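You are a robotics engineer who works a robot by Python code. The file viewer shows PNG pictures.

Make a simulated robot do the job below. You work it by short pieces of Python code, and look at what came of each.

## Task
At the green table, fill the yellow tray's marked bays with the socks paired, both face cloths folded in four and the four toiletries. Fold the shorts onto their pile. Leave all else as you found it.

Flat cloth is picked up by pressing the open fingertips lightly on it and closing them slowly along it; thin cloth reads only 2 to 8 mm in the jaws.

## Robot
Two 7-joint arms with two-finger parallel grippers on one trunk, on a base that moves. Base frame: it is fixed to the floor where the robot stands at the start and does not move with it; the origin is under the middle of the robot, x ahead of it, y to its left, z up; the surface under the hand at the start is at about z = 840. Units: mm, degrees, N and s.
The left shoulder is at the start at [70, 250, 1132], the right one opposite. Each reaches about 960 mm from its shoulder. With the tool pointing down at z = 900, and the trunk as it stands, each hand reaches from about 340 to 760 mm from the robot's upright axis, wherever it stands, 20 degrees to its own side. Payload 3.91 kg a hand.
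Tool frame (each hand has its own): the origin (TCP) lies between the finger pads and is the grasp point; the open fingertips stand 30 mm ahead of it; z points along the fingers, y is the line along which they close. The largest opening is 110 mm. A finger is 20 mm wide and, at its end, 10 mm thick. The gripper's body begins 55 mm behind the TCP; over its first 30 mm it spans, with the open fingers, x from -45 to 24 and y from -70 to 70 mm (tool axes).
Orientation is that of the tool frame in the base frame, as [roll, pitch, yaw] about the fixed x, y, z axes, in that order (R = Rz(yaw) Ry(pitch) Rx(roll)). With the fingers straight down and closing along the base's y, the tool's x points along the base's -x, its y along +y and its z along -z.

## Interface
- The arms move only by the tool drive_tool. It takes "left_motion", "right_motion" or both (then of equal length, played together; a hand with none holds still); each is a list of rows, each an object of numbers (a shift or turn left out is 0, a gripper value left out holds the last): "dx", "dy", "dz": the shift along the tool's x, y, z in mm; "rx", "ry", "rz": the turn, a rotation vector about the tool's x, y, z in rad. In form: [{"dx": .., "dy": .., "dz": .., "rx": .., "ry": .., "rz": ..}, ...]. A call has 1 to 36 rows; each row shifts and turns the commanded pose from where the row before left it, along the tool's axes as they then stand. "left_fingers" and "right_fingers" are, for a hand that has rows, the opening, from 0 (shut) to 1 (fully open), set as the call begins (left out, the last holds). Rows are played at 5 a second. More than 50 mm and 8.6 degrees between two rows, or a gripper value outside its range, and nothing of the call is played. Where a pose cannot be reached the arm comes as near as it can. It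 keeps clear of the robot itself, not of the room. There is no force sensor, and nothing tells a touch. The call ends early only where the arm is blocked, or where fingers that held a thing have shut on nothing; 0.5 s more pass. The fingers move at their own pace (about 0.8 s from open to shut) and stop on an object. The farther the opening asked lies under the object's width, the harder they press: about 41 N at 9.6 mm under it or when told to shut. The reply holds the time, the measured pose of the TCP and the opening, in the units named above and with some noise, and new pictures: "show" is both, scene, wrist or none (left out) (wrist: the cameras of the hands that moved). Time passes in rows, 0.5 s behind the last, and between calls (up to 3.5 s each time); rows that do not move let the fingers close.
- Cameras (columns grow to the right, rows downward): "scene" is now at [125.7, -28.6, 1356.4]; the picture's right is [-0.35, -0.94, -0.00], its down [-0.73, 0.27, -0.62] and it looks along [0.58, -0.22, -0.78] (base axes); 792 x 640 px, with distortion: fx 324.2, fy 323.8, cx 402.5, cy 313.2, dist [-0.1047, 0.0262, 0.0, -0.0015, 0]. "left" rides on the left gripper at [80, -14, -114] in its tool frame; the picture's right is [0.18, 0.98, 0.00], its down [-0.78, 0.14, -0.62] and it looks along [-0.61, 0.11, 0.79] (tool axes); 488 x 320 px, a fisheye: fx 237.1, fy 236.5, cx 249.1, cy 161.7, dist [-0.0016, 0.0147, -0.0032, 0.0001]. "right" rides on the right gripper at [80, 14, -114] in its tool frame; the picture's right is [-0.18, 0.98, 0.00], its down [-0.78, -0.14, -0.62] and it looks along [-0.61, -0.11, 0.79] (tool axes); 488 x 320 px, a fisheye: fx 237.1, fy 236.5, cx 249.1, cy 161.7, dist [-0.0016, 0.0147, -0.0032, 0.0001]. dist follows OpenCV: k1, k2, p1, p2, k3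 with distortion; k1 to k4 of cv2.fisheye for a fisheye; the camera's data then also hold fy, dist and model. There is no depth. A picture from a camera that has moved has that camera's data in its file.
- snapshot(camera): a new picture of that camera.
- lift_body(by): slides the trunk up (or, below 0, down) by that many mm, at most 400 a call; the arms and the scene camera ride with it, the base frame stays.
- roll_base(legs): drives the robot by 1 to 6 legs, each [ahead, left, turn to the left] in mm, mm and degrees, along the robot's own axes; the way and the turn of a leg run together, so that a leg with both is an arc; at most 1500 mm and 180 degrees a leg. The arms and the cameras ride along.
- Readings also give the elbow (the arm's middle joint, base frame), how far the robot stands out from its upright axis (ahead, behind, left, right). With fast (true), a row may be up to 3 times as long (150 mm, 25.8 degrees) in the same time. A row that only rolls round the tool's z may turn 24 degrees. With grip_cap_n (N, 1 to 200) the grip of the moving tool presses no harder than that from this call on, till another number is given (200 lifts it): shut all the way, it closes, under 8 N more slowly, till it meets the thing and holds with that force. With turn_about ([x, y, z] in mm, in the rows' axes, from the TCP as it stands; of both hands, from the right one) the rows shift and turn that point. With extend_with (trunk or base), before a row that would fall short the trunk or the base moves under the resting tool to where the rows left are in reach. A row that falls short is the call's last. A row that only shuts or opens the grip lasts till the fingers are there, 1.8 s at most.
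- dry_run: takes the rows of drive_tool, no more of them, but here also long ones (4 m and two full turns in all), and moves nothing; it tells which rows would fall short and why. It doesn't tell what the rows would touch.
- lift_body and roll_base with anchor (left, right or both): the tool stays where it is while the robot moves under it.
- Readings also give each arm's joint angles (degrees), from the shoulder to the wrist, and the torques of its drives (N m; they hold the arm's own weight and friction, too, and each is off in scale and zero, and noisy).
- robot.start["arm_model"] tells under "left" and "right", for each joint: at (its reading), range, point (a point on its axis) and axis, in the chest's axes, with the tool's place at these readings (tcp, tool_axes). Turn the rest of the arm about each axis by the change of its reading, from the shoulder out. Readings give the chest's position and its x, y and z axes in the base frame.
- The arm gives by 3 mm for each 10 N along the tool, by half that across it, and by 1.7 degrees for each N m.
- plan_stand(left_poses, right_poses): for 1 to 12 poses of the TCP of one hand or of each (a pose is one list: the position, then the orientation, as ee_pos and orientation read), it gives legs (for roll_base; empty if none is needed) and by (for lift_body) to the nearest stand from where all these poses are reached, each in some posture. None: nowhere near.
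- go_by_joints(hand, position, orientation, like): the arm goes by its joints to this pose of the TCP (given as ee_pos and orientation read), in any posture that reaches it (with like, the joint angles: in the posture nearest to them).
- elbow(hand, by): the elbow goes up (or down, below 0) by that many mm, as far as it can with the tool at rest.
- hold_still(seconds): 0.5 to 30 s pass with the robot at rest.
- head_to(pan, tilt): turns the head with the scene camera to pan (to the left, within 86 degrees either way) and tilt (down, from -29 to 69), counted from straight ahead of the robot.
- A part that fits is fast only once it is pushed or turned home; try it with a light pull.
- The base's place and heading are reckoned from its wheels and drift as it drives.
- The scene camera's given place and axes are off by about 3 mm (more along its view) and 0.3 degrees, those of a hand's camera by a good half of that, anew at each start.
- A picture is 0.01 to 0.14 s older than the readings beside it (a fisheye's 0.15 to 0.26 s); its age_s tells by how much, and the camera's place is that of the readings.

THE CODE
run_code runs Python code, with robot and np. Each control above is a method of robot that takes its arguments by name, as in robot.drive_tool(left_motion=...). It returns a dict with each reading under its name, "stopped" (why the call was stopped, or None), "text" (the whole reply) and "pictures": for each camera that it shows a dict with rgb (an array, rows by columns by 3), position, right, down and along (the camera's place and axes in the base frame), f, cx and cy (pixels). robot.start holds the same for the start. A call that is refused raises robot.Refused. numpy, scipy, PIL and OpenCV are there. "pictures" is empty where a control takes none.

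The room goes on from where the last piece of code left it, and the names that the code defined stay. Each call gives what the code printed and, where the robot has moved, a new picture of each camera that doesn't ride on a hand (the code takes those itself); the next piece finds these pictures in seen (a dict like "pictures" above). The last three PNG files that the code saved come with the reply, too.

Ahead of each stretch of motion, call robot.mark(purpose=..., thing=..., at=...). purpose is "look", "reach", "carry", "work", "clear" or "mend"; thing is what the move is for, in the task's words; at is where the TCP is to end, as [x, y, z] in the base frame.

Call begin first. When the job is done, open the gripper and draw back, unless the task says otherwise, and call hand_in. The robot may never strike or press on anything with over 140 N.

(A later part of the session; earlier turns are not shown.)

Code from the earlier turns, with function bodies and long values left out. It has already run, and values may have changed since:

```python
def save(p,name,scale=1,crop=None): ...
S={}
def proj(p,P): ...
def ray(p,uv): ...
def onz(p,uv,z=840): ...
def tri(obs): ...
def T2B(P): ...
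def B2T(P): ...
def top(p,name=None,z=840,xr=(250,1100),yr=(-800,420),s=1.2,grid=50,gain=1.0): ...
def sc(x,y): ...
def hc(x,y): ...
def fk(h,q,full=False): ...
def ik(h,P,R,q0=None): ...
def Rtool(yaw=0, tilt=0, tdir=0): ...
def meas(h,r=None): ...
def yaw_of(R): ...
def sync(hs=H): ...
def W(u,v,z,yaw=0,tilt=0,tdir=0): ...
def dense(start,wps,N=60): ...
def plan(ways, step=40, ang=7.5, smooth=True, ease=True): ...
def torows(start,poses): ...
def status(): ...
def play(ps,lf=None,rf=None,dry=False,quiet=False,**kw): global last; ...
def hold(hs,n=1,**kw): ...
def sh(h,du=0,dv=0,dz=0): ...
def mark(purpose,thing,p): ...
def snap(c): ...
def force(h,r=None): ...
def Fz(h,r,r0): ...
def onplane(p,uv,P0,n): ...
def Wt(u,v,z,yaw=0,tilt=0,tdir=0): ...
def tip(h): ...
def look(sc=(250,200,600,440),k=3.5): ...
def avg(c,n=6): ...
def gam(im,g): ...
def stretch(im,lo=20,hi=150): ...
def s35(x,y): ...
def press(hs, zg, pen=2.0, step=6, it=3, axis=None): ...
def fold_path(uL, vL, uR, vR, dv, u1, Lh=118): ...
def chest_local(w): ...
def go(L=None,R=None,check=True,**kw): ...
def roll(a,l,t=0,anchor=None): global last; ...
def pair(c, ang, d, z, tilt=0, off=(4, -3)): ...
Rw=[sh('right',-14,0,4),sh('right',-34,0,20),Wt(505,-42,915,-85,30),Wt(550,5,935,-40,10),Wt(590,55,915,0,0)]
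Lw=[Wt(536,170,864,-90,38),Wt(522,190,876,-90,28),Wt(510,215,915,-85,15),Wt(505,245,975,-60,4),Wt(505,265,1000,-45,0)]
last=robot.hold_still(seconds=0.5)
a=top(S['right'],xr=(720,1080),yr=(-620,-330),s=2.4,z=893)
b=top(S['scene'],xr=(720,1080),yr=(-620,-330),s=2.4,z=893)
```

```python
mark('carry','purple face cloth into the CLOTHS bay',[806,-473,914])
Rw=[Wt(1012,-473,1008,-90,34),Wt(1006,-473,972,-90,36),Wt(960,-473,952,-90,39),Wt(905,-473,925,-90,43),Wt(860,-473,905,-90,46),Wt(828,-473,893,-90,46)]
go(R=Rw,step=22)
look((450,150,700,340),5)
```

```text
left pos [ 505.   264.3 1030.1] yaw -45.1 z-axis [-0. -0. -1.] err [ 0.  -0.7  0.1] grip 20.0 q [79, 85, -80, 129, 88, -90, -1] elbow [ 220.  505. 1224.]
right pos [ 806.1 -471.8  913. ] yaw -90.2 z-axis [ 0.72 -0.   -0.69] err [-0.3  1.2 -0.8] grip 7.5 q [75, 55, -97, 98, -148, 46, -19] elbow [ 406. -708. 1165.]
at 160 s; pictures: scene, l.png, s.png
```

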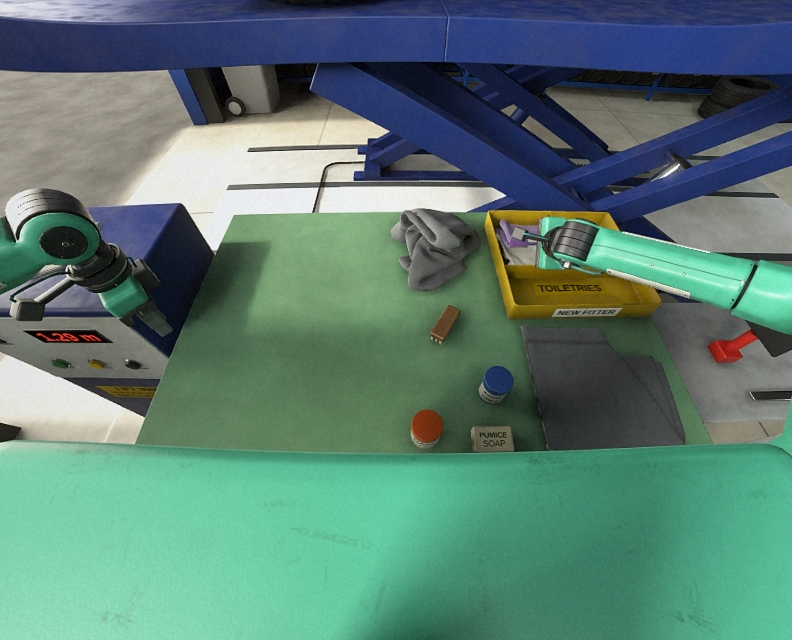

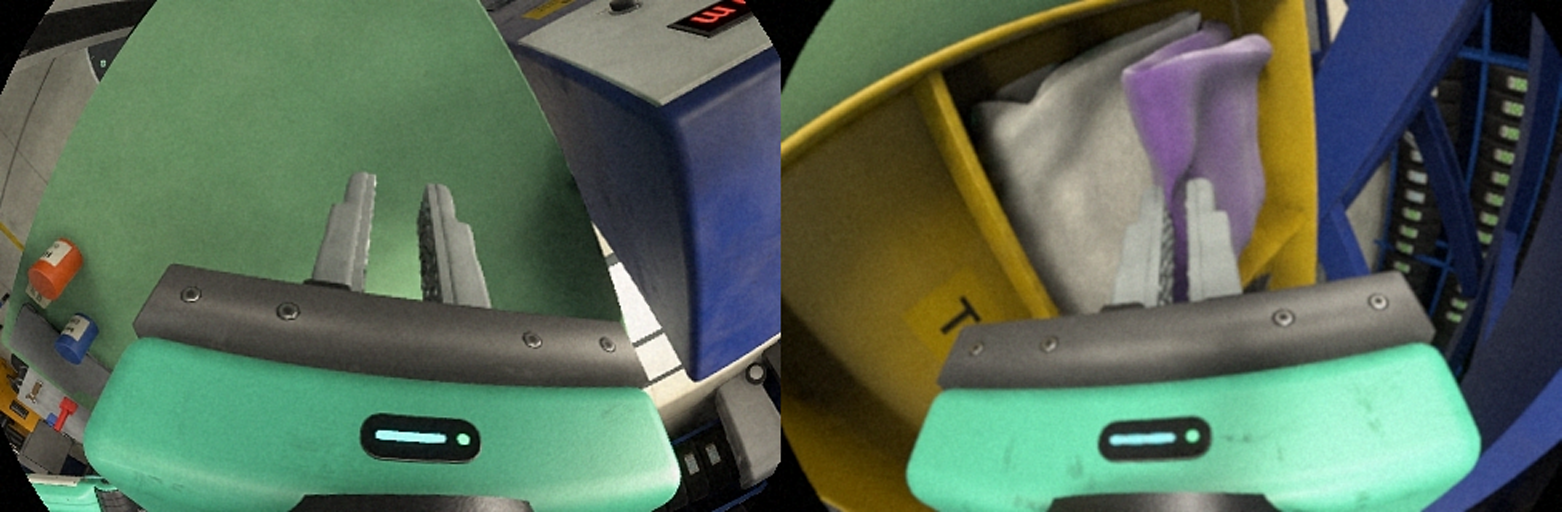

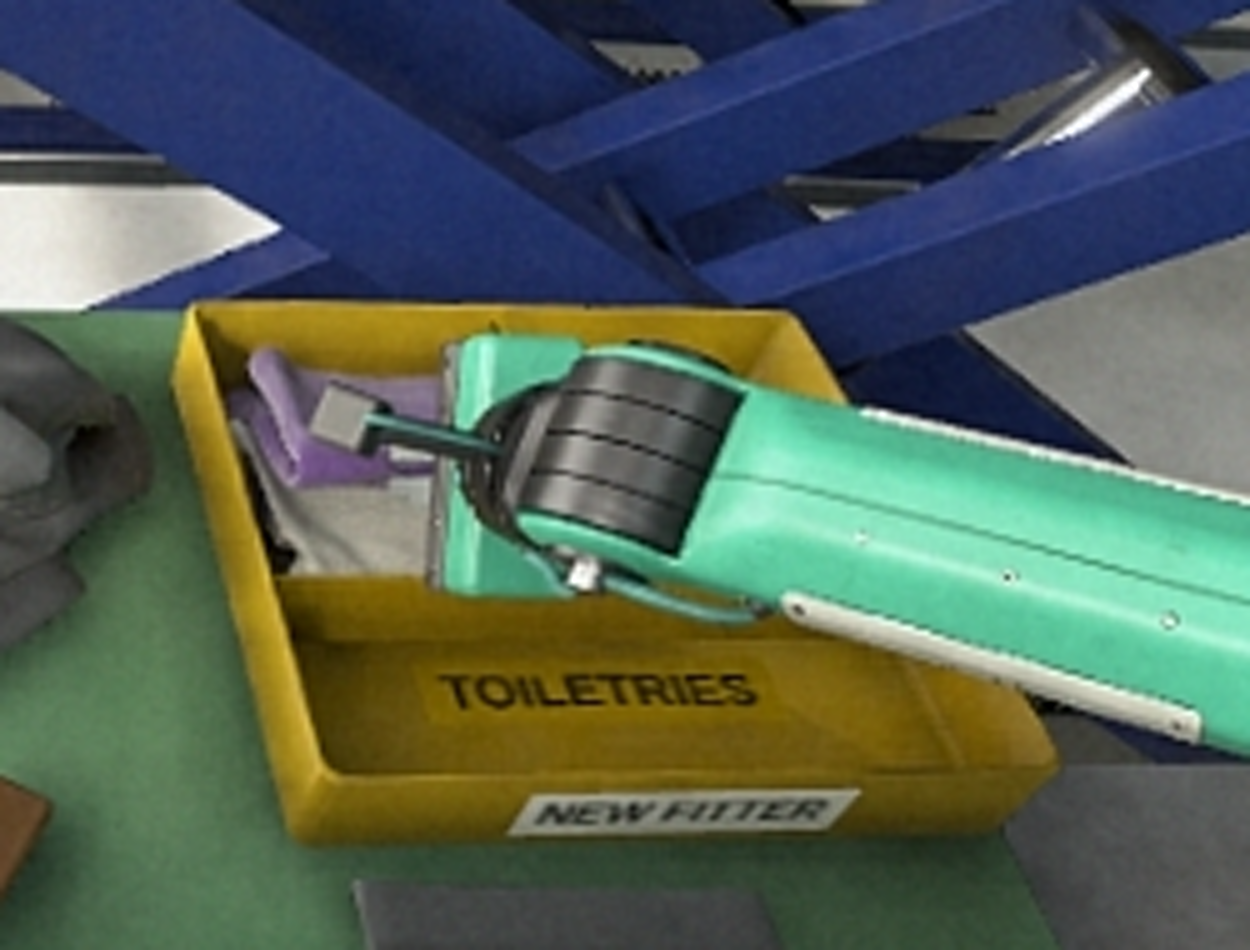

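```python
mark('clear','purple face cloth',[740,-450,1000])
go(R=[Wt(826,-473,887,-90,45)],quiet=True,step=12)
hold(['right'],1,rf=20,quiet=True)
go(R=[Wt(808,-473,902,-90,42),Wt(792,-470,930,-90,30),Wt(790,-450,975,-90,15)],step=25)
S['right']=avg('right',4);S['scene']=avg('scene',4)
save(S['scene'],'s.png',8,(475,195,635,290));save(S['right'],'l.png',5,(140,0,400,190))
```

```text
left pos [ 505.   264.3 1030.3] yaw -45.1 z-axis [-0. -0. -1.] err [ 0.  -0.7  0.3] grip 20.0 q [80, 85, -81, 129, 88, -90, -1] elbow [ 220.  505. 1225.]
right pos [ 781.7 -449.  1004.1] yaw -90.0 z-axis [ 0.26  0.   -0.97] err [-0.6  1.   0.1] grip 19.5 q [92, 49, -98, 92, -100, 72, -45] elbow [ 445. -683. 1236.]
at 163 s; pictures: scene, s.png, l.png
```

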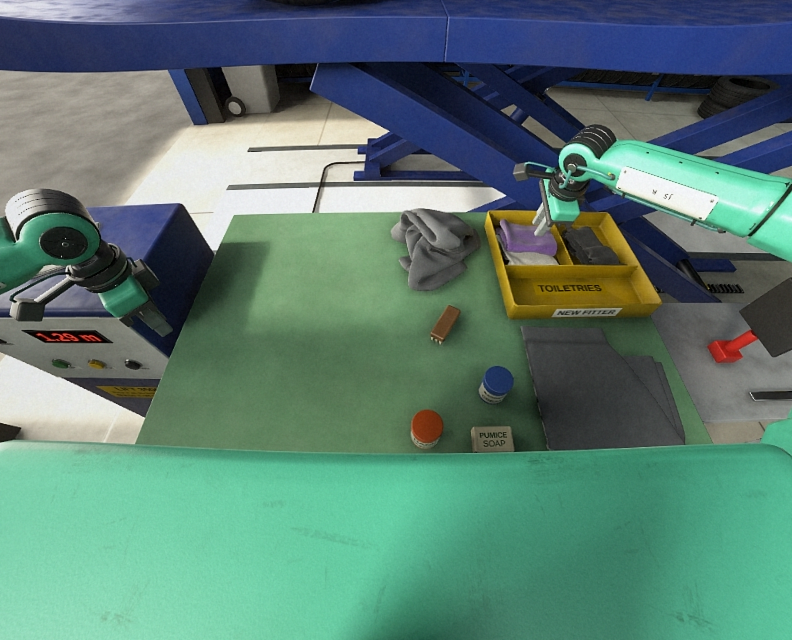

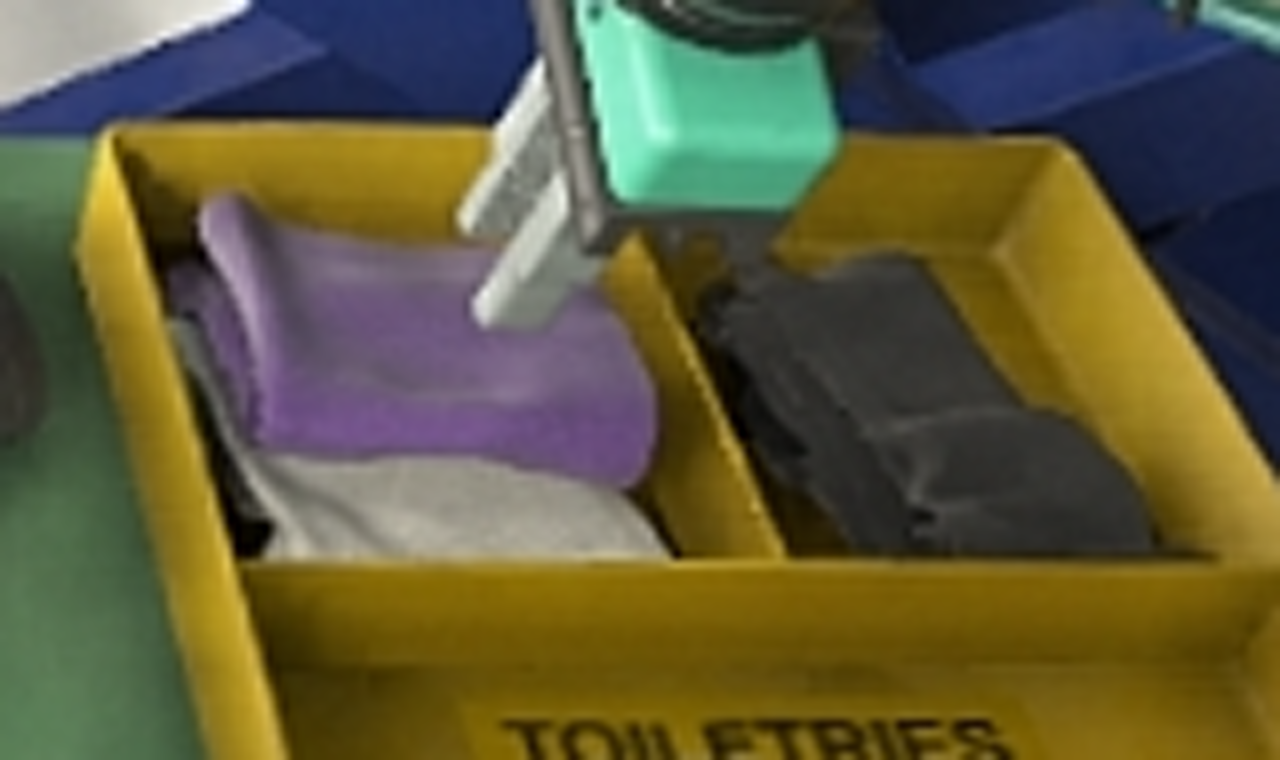

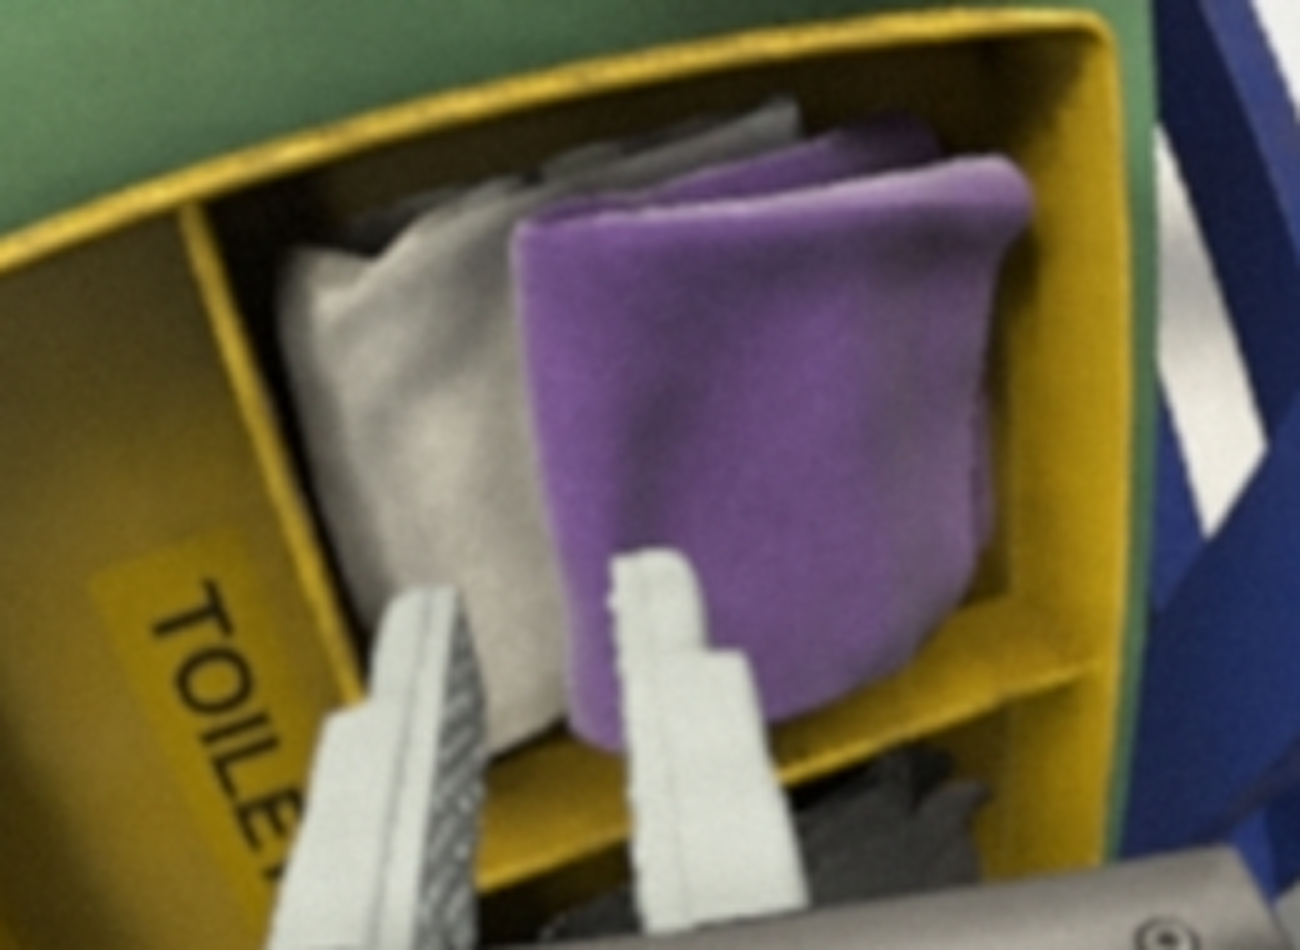

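```python
def cp(x,y,x0,y0,k): return np.array([x0+(x+.5)/k-.5,y0+(y+.5)/k-.5])
def T3(*o):
    X,e=tri(o); return B2T(X).round(1),e
for a,b in [((260,440),(517,232)),((222,197),(1005,160)),((180,262),(915,118)),((172,320),(795,100)),((635,487),(585,740)),((115,125),(1100,20)),((243,565),(188,203))]:
    print(T3((S['scene'],cp(*a,475,195,8)),(S['right'],cp(*b,140,0,5))))
save(S['scene'],'s.png',7,(400,295,540,455))
save(S['a'],'r.png',7,(470,265,590,410))
```

```text
(array([ 815.3, -406.6,  883.8]), [array([1. , 0.2]), array([ 0.3, -2.5])])
(array([ 920.3, -408.3,  895.7]), [array([-0.1, -0. ]), array([-0.1,  0.3])])
(array([ 912.5, -398.9,  873.1]), [array([0.3, 0.2]), array([ 0.3, -0.7])])
(array([ 883.3, -391.5,  872.7]), [array([0.5, 0.2]), array([ 0.4, -1.1])])
(array([ 808.6, -532.1,  875.5]), [array([ 1.5, -0.6]), array([-1., -3.])])
(array([ 943.9, -375.5,  904.4]), [array([0.5, 0.6]), array([ 1.2, -1.2])])
(array([ 754.9, -385.7,  891. ]), [array([0.2, 0.1]), array([ 0. , -0.5])])
at 163 s; pictures: s.png, r.png
```

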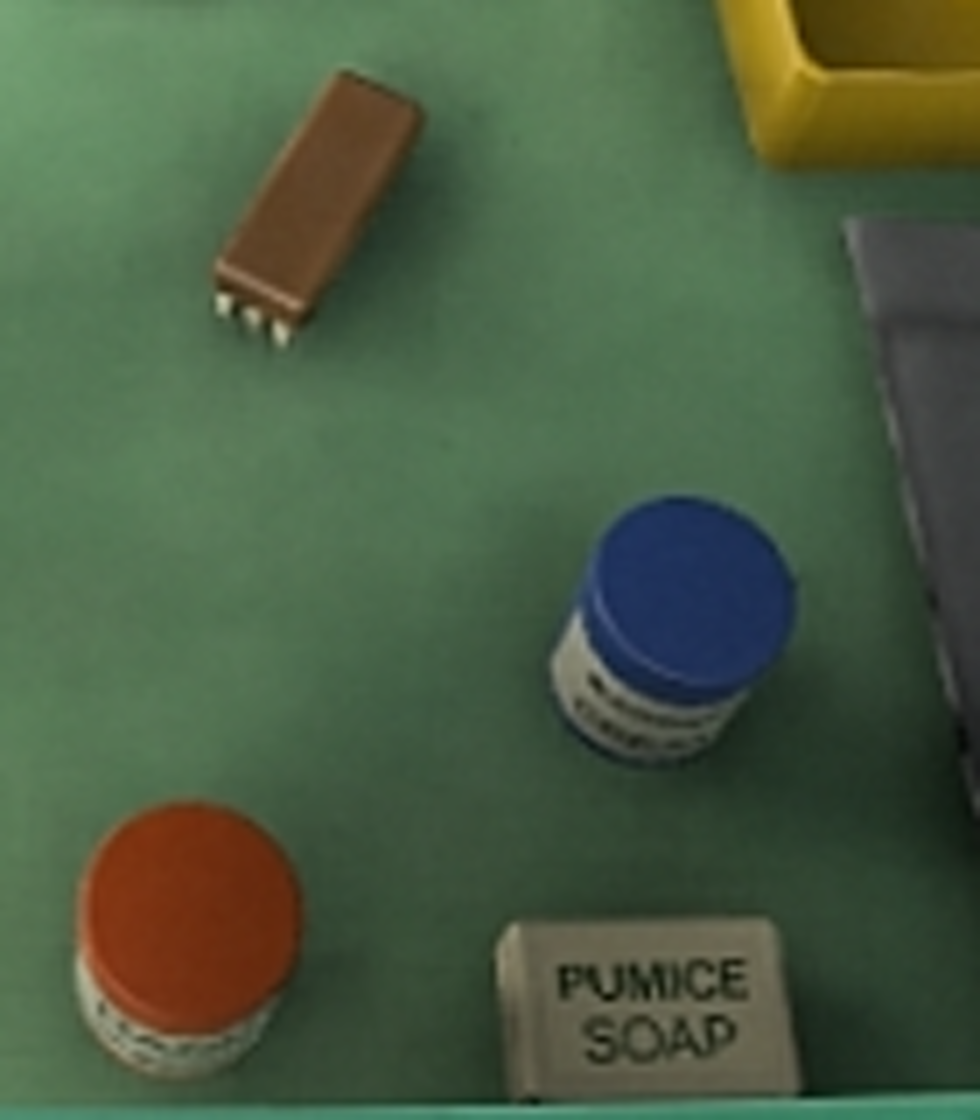

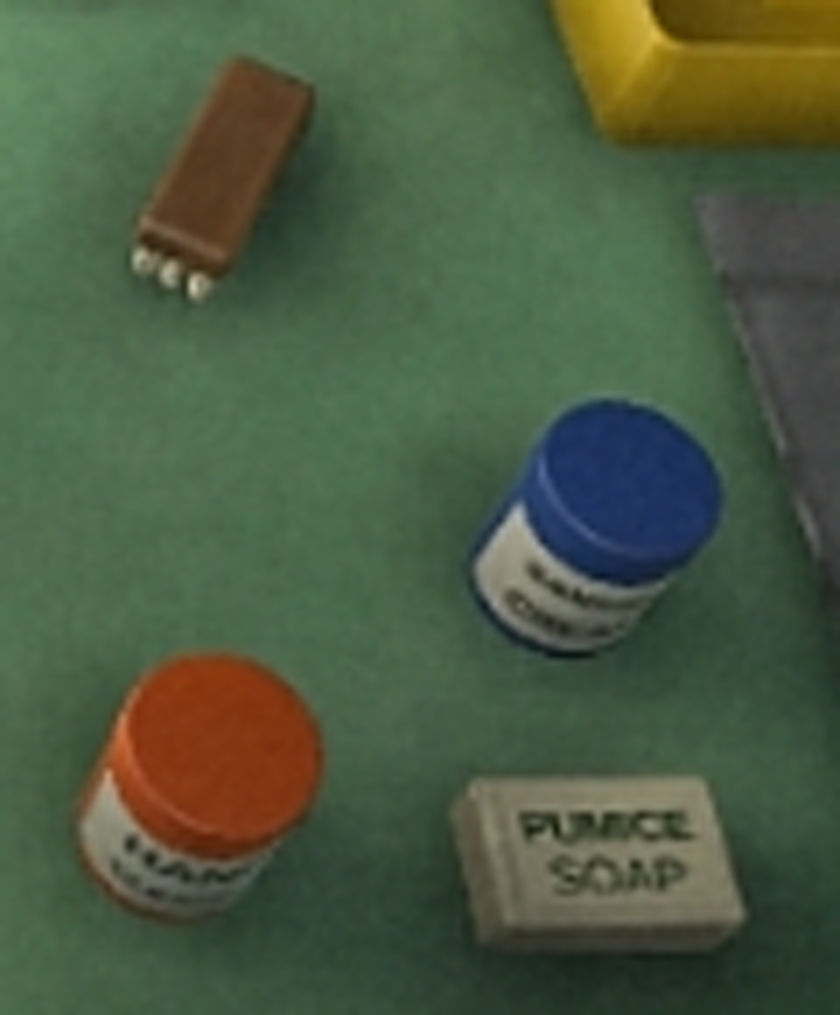

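```python
def tt(a,b): return T3((S['scene'],cp(*a,400,295,7)),(S['a'],cp(*b,470,265,7)))
for n,a,b in [('orange',(193,910),(222,745)),('blue',(695,592),(630,478)),('soapFL',(520,922),(472,780)),('soapFR',(772,920),(703,777)),
  ('br1',(340,72),(237,58)),('br2',(422,105),(313,85)),('br3',(303,305),(222,258)),('br4',(217,268),(143,222)),('brbot',(283,345),(200,298))]:
    print(n,tt(a,b))
print(B2T(onz(S['a'],[cp(*q,470,265,7) for q in [(472,780),(703,777),(503,927),(742,922)]],864)).round())
print(B2T(onz(S['scene'],[cp(*q,400,295,7) for q in [(87,910),(300,910),(595,592),(797,592)]],898)).round())
top(S['scene'],'s.png',xr=(600,800),yr=(-780,-340),s=3,z=893,gain=1.2)
```

```text
orange (array([ 379.7, -182.4,  901.3]), [array([-0.4, -0.6]), array([0.4, 0.6])])
blue (array([ 461.1, -316.3,  903.8]), [array([-0.7, -0.9]), array([0.7, 0.8])])
soapFL (array([ 390.5, -271.8,  851.1]), [array([-0.8, -1. ]), array([0.8, 0.9])])
soapFR (array([ 386.7, -336.3,  861.1]), [array([-0.7, -0.8]), array([0.7, 0.7])])
br1 (array([ 659.1, -243.5,  862.6]), [array([-0.3, -0.4]), array([0.3, 0.4])])
br2 (array([ 646.6, -268.7,  862.5]), [array([-0.4, -0.6]), array([0.4, 0.6])])
br3 (array([ 577.2, -226.6,  854.1]), [array([-0.4, -0.6]), array([0.4, 0.6])])
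br4 (array([ 587. , -200.1,  860.2]), [array([-0.5, -0.7]), array([0.4, 0.7])])
brbot (array([ 571.1, -221.5,  840. ]), [array([-0.4, -0.5]), array([0.4, 0.5])])
[[ 387. -265.  864.]
 [ 387. -334.  864.]
 [ 343. -264.  864.]
 [ 343. -333.  864.]]
[[ 380. -158.  898.]
 [ 379. -209.  898.]
 [ 462. -292.  898.]
 [ 461. -347.  898.]]
at 163 s; pictures: s.png
```

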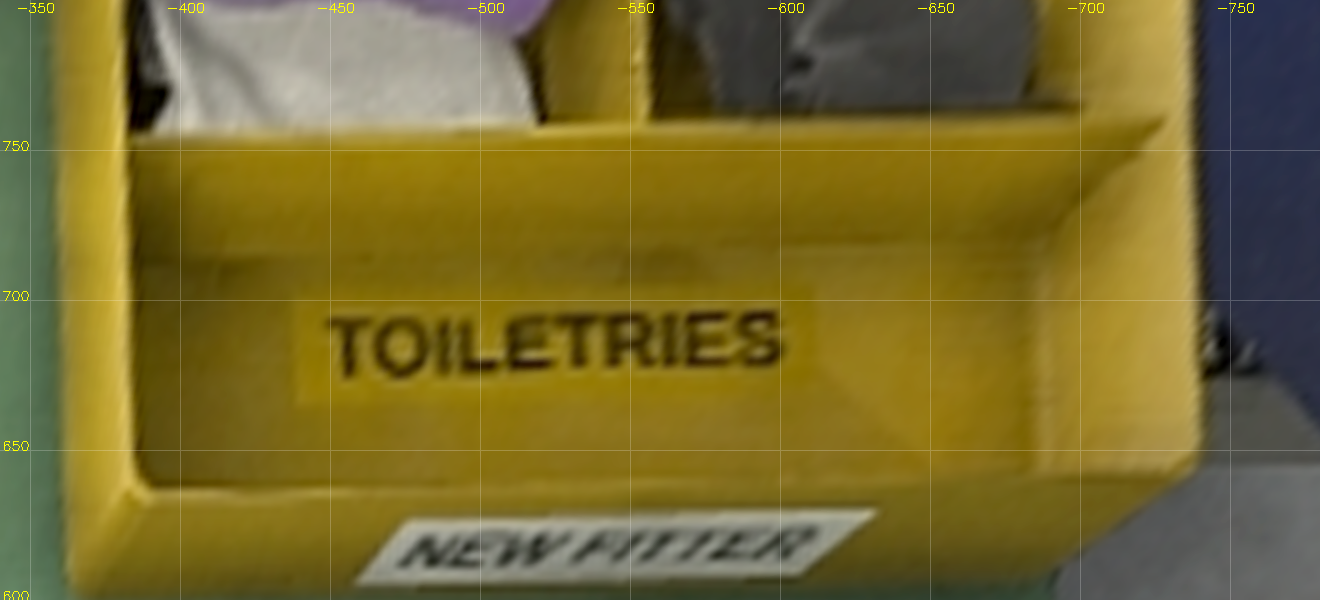

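```python
def lift(by,anchor=None):
    global last
    last=robot.lift_body(by=by,**({'anchor':anchor} if anchor else {})); sync(); print('chest z',last['chest position'][2],last['stopped'])
mark('reach','barrier cream jar',[459,-318,880])
lift(70)
go(R=[W(620,-380,1040,-120),W(462,-319,960,-150)],rf=80,step=45,ang=8.4)
S['right']=snap('right')
top(S['right'],'r.png',xr=(320,560),yr=(-420,-130),s=3,z=902,grid=20)
```

```text
chest z 1299.2 None
left pos [ 505.4  265.1 1099.4] yaw -45.1 z-axis [-0. -0. -1.] err [-0.1  0.8 -0.7] grip 20.0 q [84, 85, -86, 129, 89, -89, -2] elbow [ 220.  505. 1297.]
right pos [ 461.4 -318.7  959.9] yaw -149.9 z-axis [ 0. -0. -1.] err [-0.6  0.3 -0.1] grip 79.6 q [76, 49, -105, 135, -115, 79, 60] elbow [ 437. -680. 1231.]
at 167 s; pictures: scene, r.png
```

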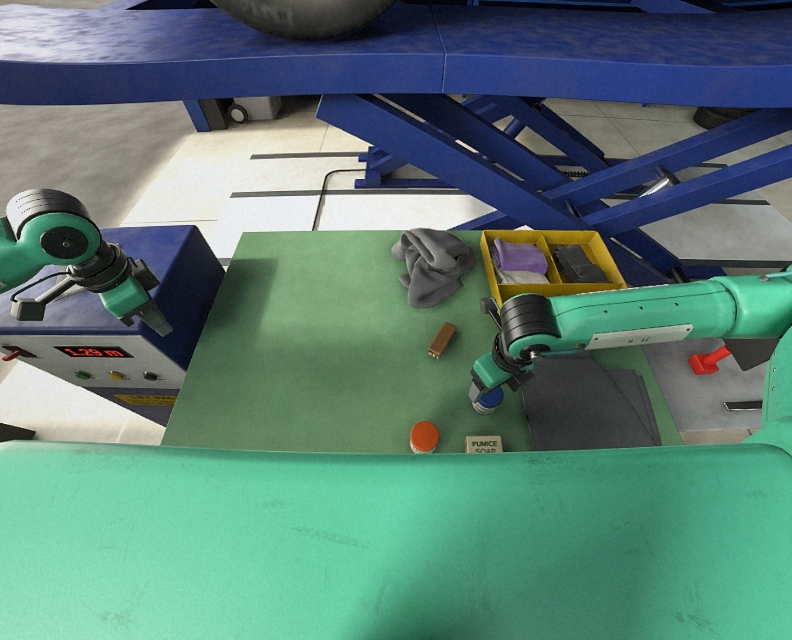

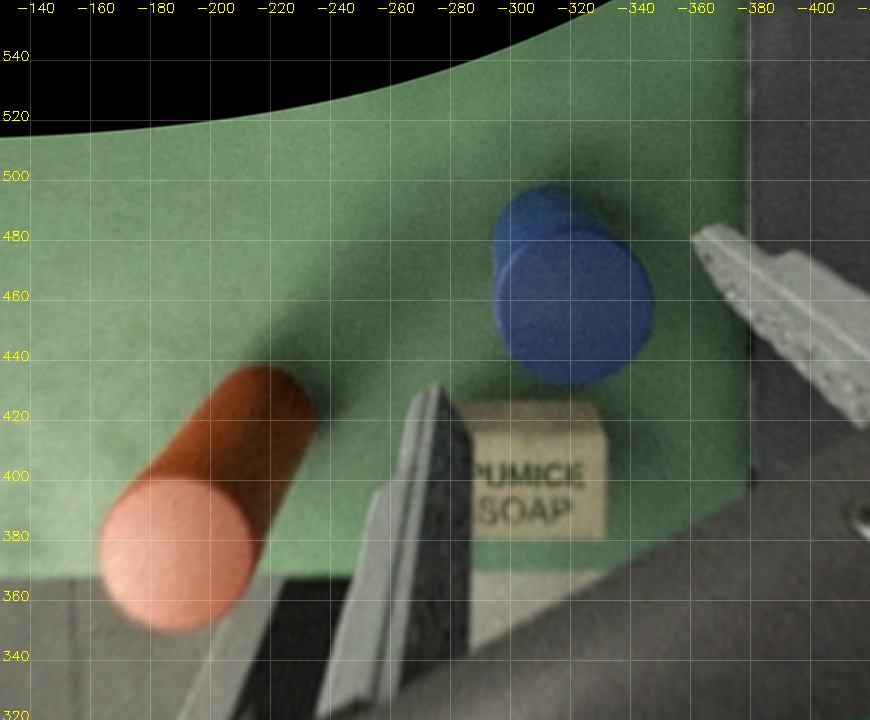

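```python
go(R=[W(458,-321.5,925,-150),W(458,-321.5,882,-150)],step=32,quiet=True)
hold(['right'],1,rf=0,grip_cap_n=18,quiet=True); print(last['right_grip_width'])
mark('carry','barrier cream jar to the TOILETRIES bay',[700,-678,886])
go(R=[W(462,-325,950,-152),W(570,-490,985,-166),W(700,-678,962,-179)],step=42)
S['right']=snap('right')
top(S['right'],'r.png',xr=(600,830),yr=(-790,-420),s=3,z=895,grid=20)
```

```text
52.8
left pos [ 505.4  263.9 1099.9] yaw -45.1 z-axis [-0. -0. -1.] err [-0.2 -0.4 -0.2] grip 20.0 q [84, 85, -86, 129, 89, -89, -2] elbow [ 220.  505. 1297.]
right pos [ 699.6 -678.3  962.6] yaw -178.8 z-axis [ 0. -0. -1.] err [-0.4 -0.3  0.6] grip 52.8 q [81, 66, -99, 80, -91, 72, 14] elbow [ 351. -748. 1269.]
at 173 s; pictures: scene, r.png
```

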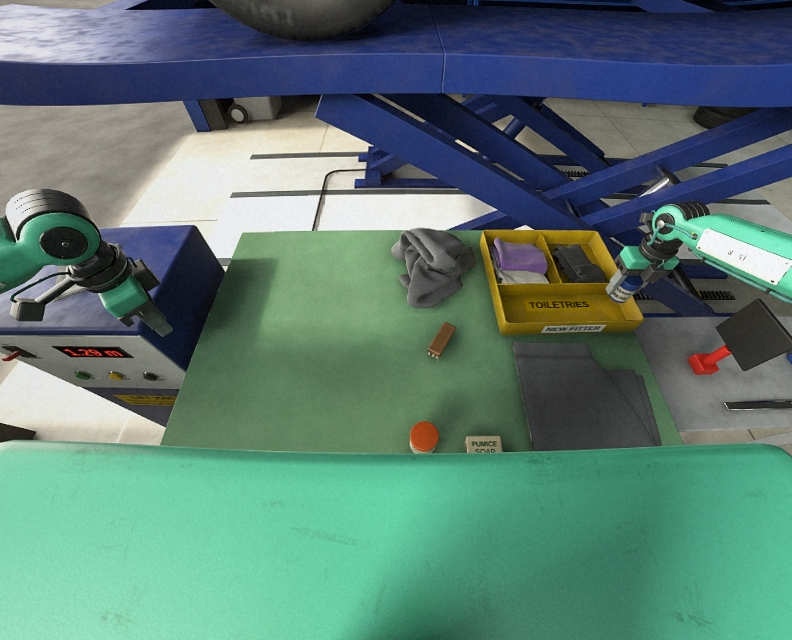

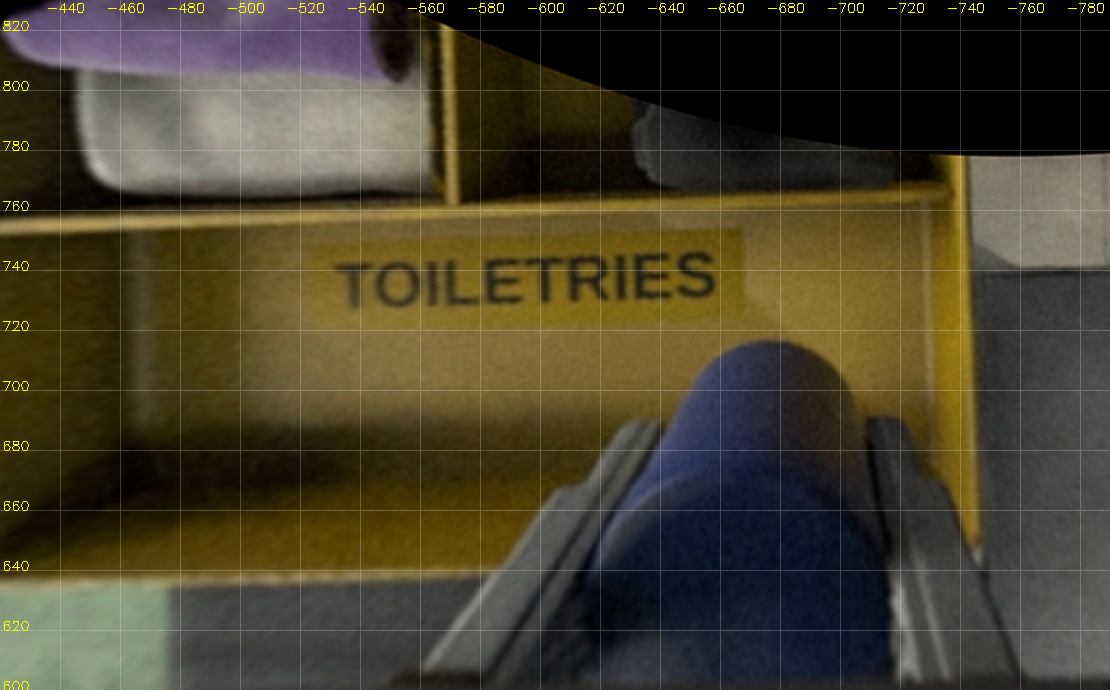

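```python
def setdown(h,p,zg,pen=0.8):
    go(**{h[0].upper():[(np.r_[p[0][:2],zg+35],p[1]),(np.r_[p[0][:2],zg+6],p[1])]},step=30,quiet=True)
    return press([h],{h:zg},pen=pen,step=5)
setdown('right',W(701,-681,0,-179),885)
mark('clear','barrier cream jar',[700,-680,960])
hold(['right'],1,rf=65,quiet=True)
mark('reach','hand cleaner jar',[376,-188,882])
go(R=[W(701,-681,955,-179),W(620,-560,990,-170),W(440,-260,990,-150),W(378,-190,955,-145)],step=45)
S['right']=snap('right')
top(S['right'],'r.png',xr=(300,540),yr=(-400,-110),s=3,z=901,grid=20)
```

```text
right z 885.8 defl 1.6 F 6.7
left pos [ 505.1  264.7 1100.2] yaw -45.1 z-axis [-0. -0. -1.] err [-0.5  0.4  0.1] grip 20.0 q [84, 85, -86, 129, 89, -89, -1] elbow [ 221.  504. 1298.]
right pos [ 377.3 -189.8  954.5] yaw -145.1 z-axis [ 0.  0. -1.] err [-0.7  0.2 -0.5] grip 64.8 q [72, 23, -107, 136, -119, 86, 82] elbow [ 525. -527. 1181.]
at 179 s; pictures: scene, r.png
```

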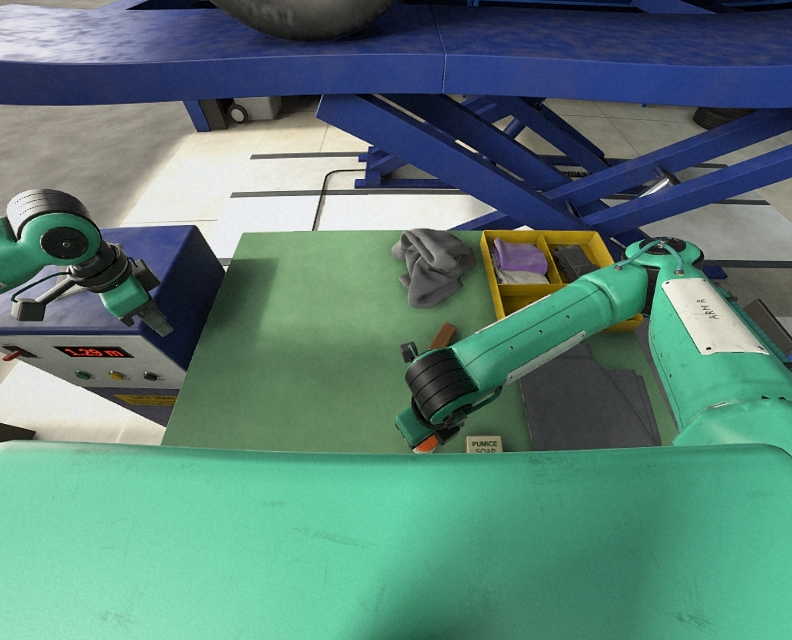

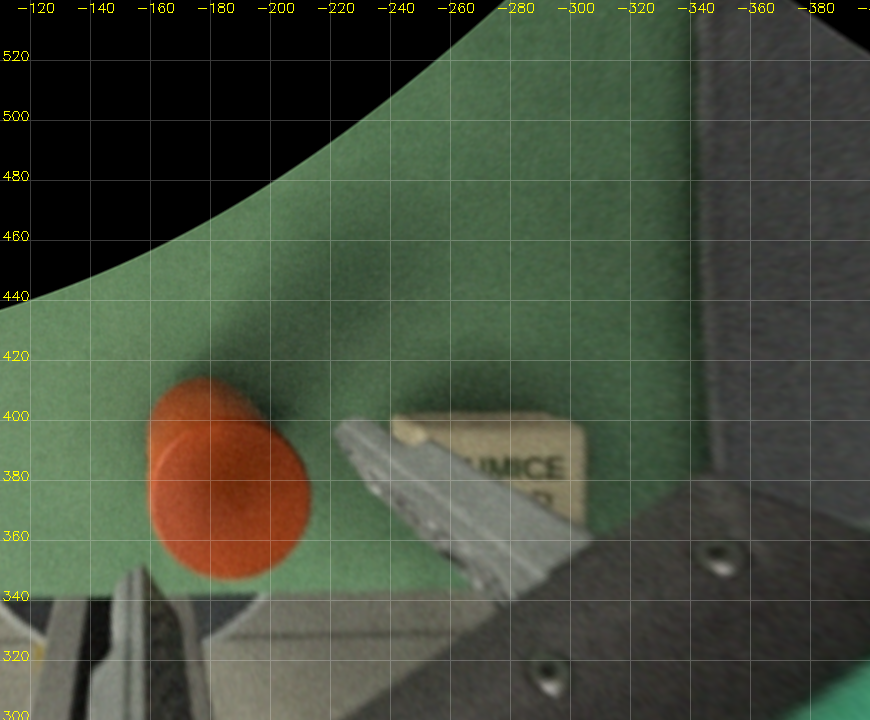

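```python
go(R=[W(374,-186.5,925,-145),W(374,-186.5,882,-145)],rf=78,step=28,quiet=True)
hold(['right'],1,rf=0,grip_cap_n=18,quiet=True); print(last['right_grip_width'])
assert 48<last['right_grip_width']<58
mark('carry','hand cleaner jar to the TOILETRIES bay',[699,-597,885])
go(R=[W(380,-192,950,-147),W(540,-400,990,-163),W(690,-585,972,-179),W(699,-597,940,-179),W(699,-597,892,-179)],step=42,quiet=True)
press(['right'],{'right':885.5},pen=.8,step=6)
mark('clear','hand cleaner jar',[699,-597,960])
hold(['right'],1,rf=64,quiet=True)
mark('reach','pumice soap',[360,-304,875])
go(R=[W(699,-597,955,-179),W(600,-500,985,-155),W(420,-330,965,-105),W(362,-304,920,-90)],step=45,ang=8.4)
S['right']=snap('right')
top(S['right'],'r.png',xr=(290,450),yr=(-400,-210),s=4,z=863,grid=20)
```

```text
52.8
right z 884.7 defl 0.0 F 4.0
left pos [ 505.   265.1 1100.1] yaw -45.1 z-axis [-0. -0. -1.] err [-0.5  0.8  0. ] grip 20.0 q [84, 85, -86, 129, 89, -89, -2] elbow [ 220.  505. 1297.]
right pos [ 362.2 -303.7  919.6] yaw -90.3 z-axis [-0. -0. -1.] err [ 0.2  0.3 -0.4] grip 63.8 q [70, 44, -116, 143, -131, 80, 17] elbow [ 451. -655. 1192.]
at 192 s; pictures: scene, r.png
```

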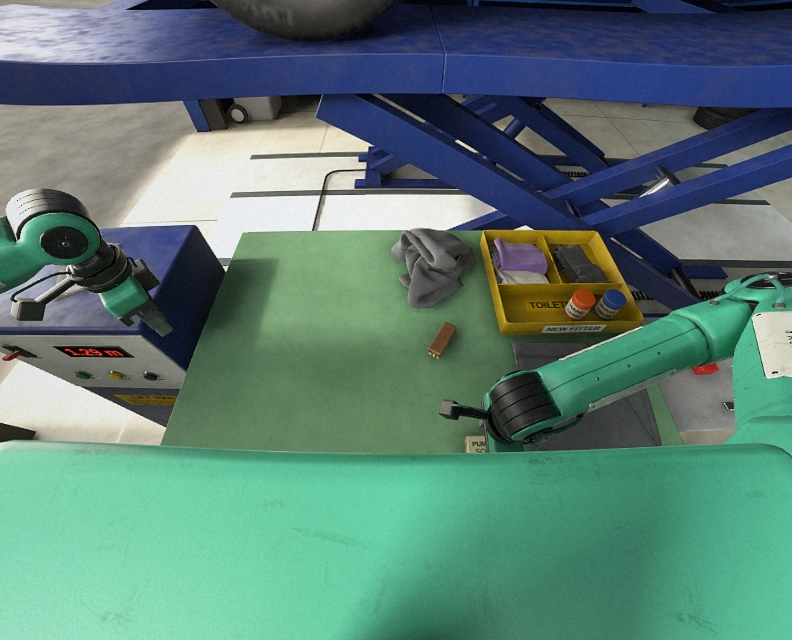

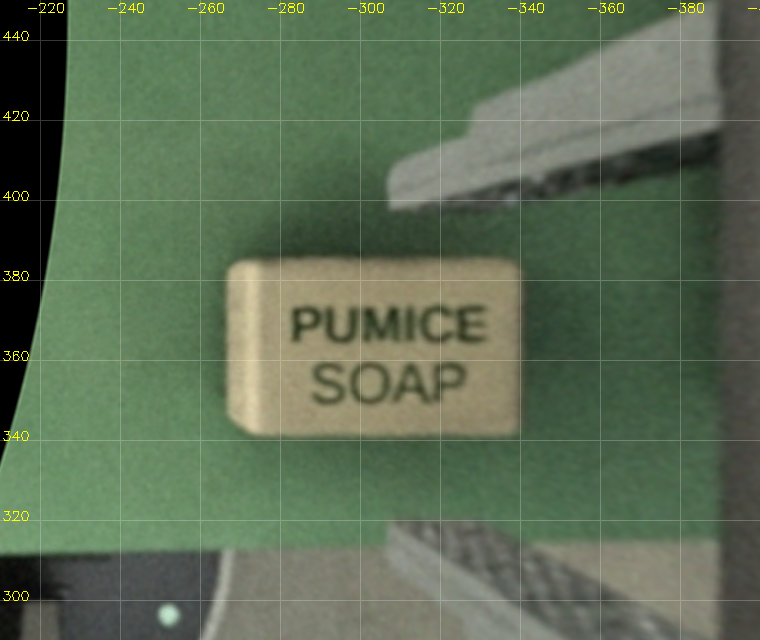

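```python
go(R=[W(363.3,-306,875,-90)],step=25,quiet=True)
hold(['right'],1,rf=0,grip_cap_n=15,quiet=True); print(last['right_grip_width'])
assert 38<last['right_grip_width']<50
mark('carry','pumice soap to the TOILETRIES bay',[698,-516,878])
go(R=[W(372,-308,915,-92),W(520,-400,970,-135),W(690,-508,965,-177),W(698,-516,935,-179),W(698,-516,885,-179)],step=42,ang=8.4,quiet=True)
press(['right'],{'right':878},pen=.8,step=6)
mark('clear','pumice soap',[698,-516,950])
hold(['right'],1,rf=56,quiet=True)
mark('reach','nail brush',[614,-238,877])
go(R=[W(698,-516,945,-179),W(665,-400,965,-192),W(618,-245,945,-210),W(615,-238,920,-211)],step=45,ang=8.4)
S['right']=snap('right')
top(S['right'],'r.png',xr=(540,700),yr=(-330,-150),s=4,z=863,grid=20)
```

```text
45.6
right z 877.9 defl 0.7 F 0.8
left pos [ 505.2  264.5 1100.3] yaw -45.1 z-axis [-0. -0. -1.] err [-0.4  0.2  0.2] grip 20.0 q [84, 85, -86, 129, 88, -89, -1] elbow [ 220.  505. 1298.]
right pos [ 614.9 -238.6  919.6] yaw 149.1 z-axis [ 0. -0. -1.] err [-0.1 -0.6 -0.4] grip 55.5 q [74, 31, -100, 104, -108, 76, 107] elbow [ 507. -583. 1204.]
at 203 s; pictures: scene, r.png
```

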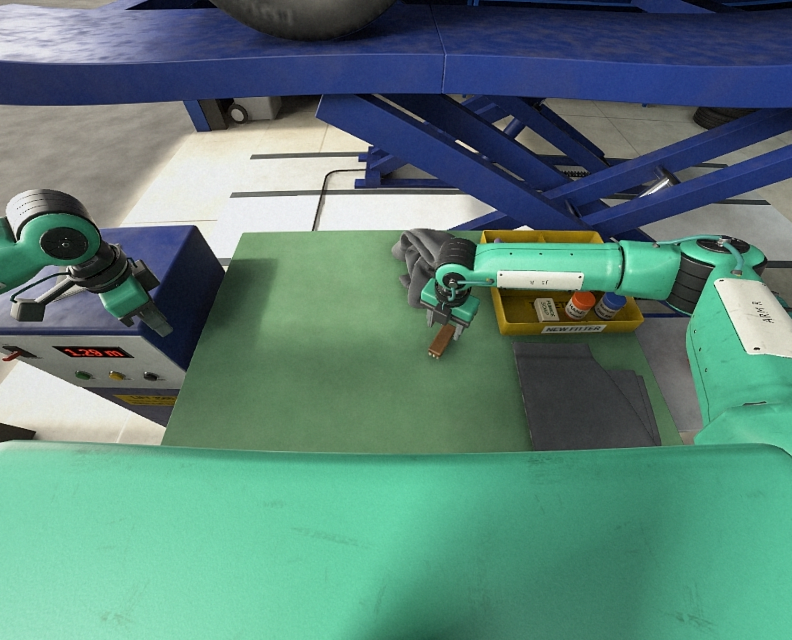

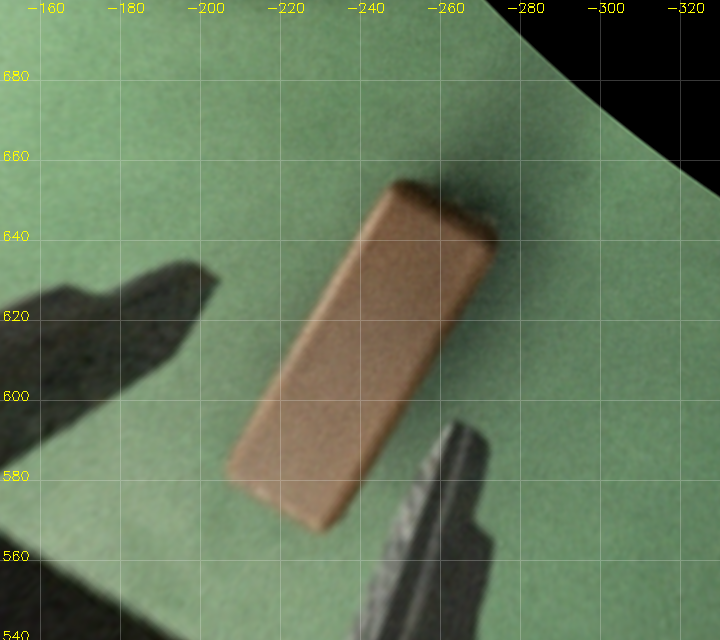

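```python
go(R=[W(611,-240,877,-211)],step=25,quiet=True)
hold(['right'],1,rf=0,grip_cap_n=15,quiet=True); print(last['right_grip_width'])
assert 24<last['right_grip_width']<36
mark('carry','nail brush to the TOILETRIES bay',[697,-443,880])
go(R=[W(612,-246,930,-210),W(645,-340,965,-196),W(694,-436,958,-180),W(697,-443,930,-179),W(697,-443,887,-179)],step=40,quiet=True)
press(['right'],{'right':880},pen=.8,step=6)
mark('clear','nail brush',[700,-440,1000])
hold(['right'],1,rf=42,quiet=True)
go(R=[W(697,-443,950,-179),W(715,-445,1010,-179)],step=40)
S['right']=avg('right',3);S['scene']=avg('scene',10)
save(S['right'],'r.png',2.5)
save(gam(S['scene']['rgb'],1.25),'s.png',12,(383,220,483,315))
```

```text
33.3
right z 881.0 defl 1.8 F 6.4
left pos [ 505.5  264.8 1100.2] yaw -45.1 z-axis [-0. -0. -1.] err [-0.1  0.5  0.1] grip 20.0 q [84, 85, -86, 129, 89, -89, -2] elbow [ 220.  505. 1296.]
right pos [ 714.8 -444.8 1010.9] yaw -178.8 z-axis [ 0. -0. -1.] err [-0.2  0.2  0.9] grip 42.4 q [85, 50, -98, 94, -94, 79, 44] elbow [ 438. -686. 1275.]
at 211 s; pictures: scene, r.png, s.png
```

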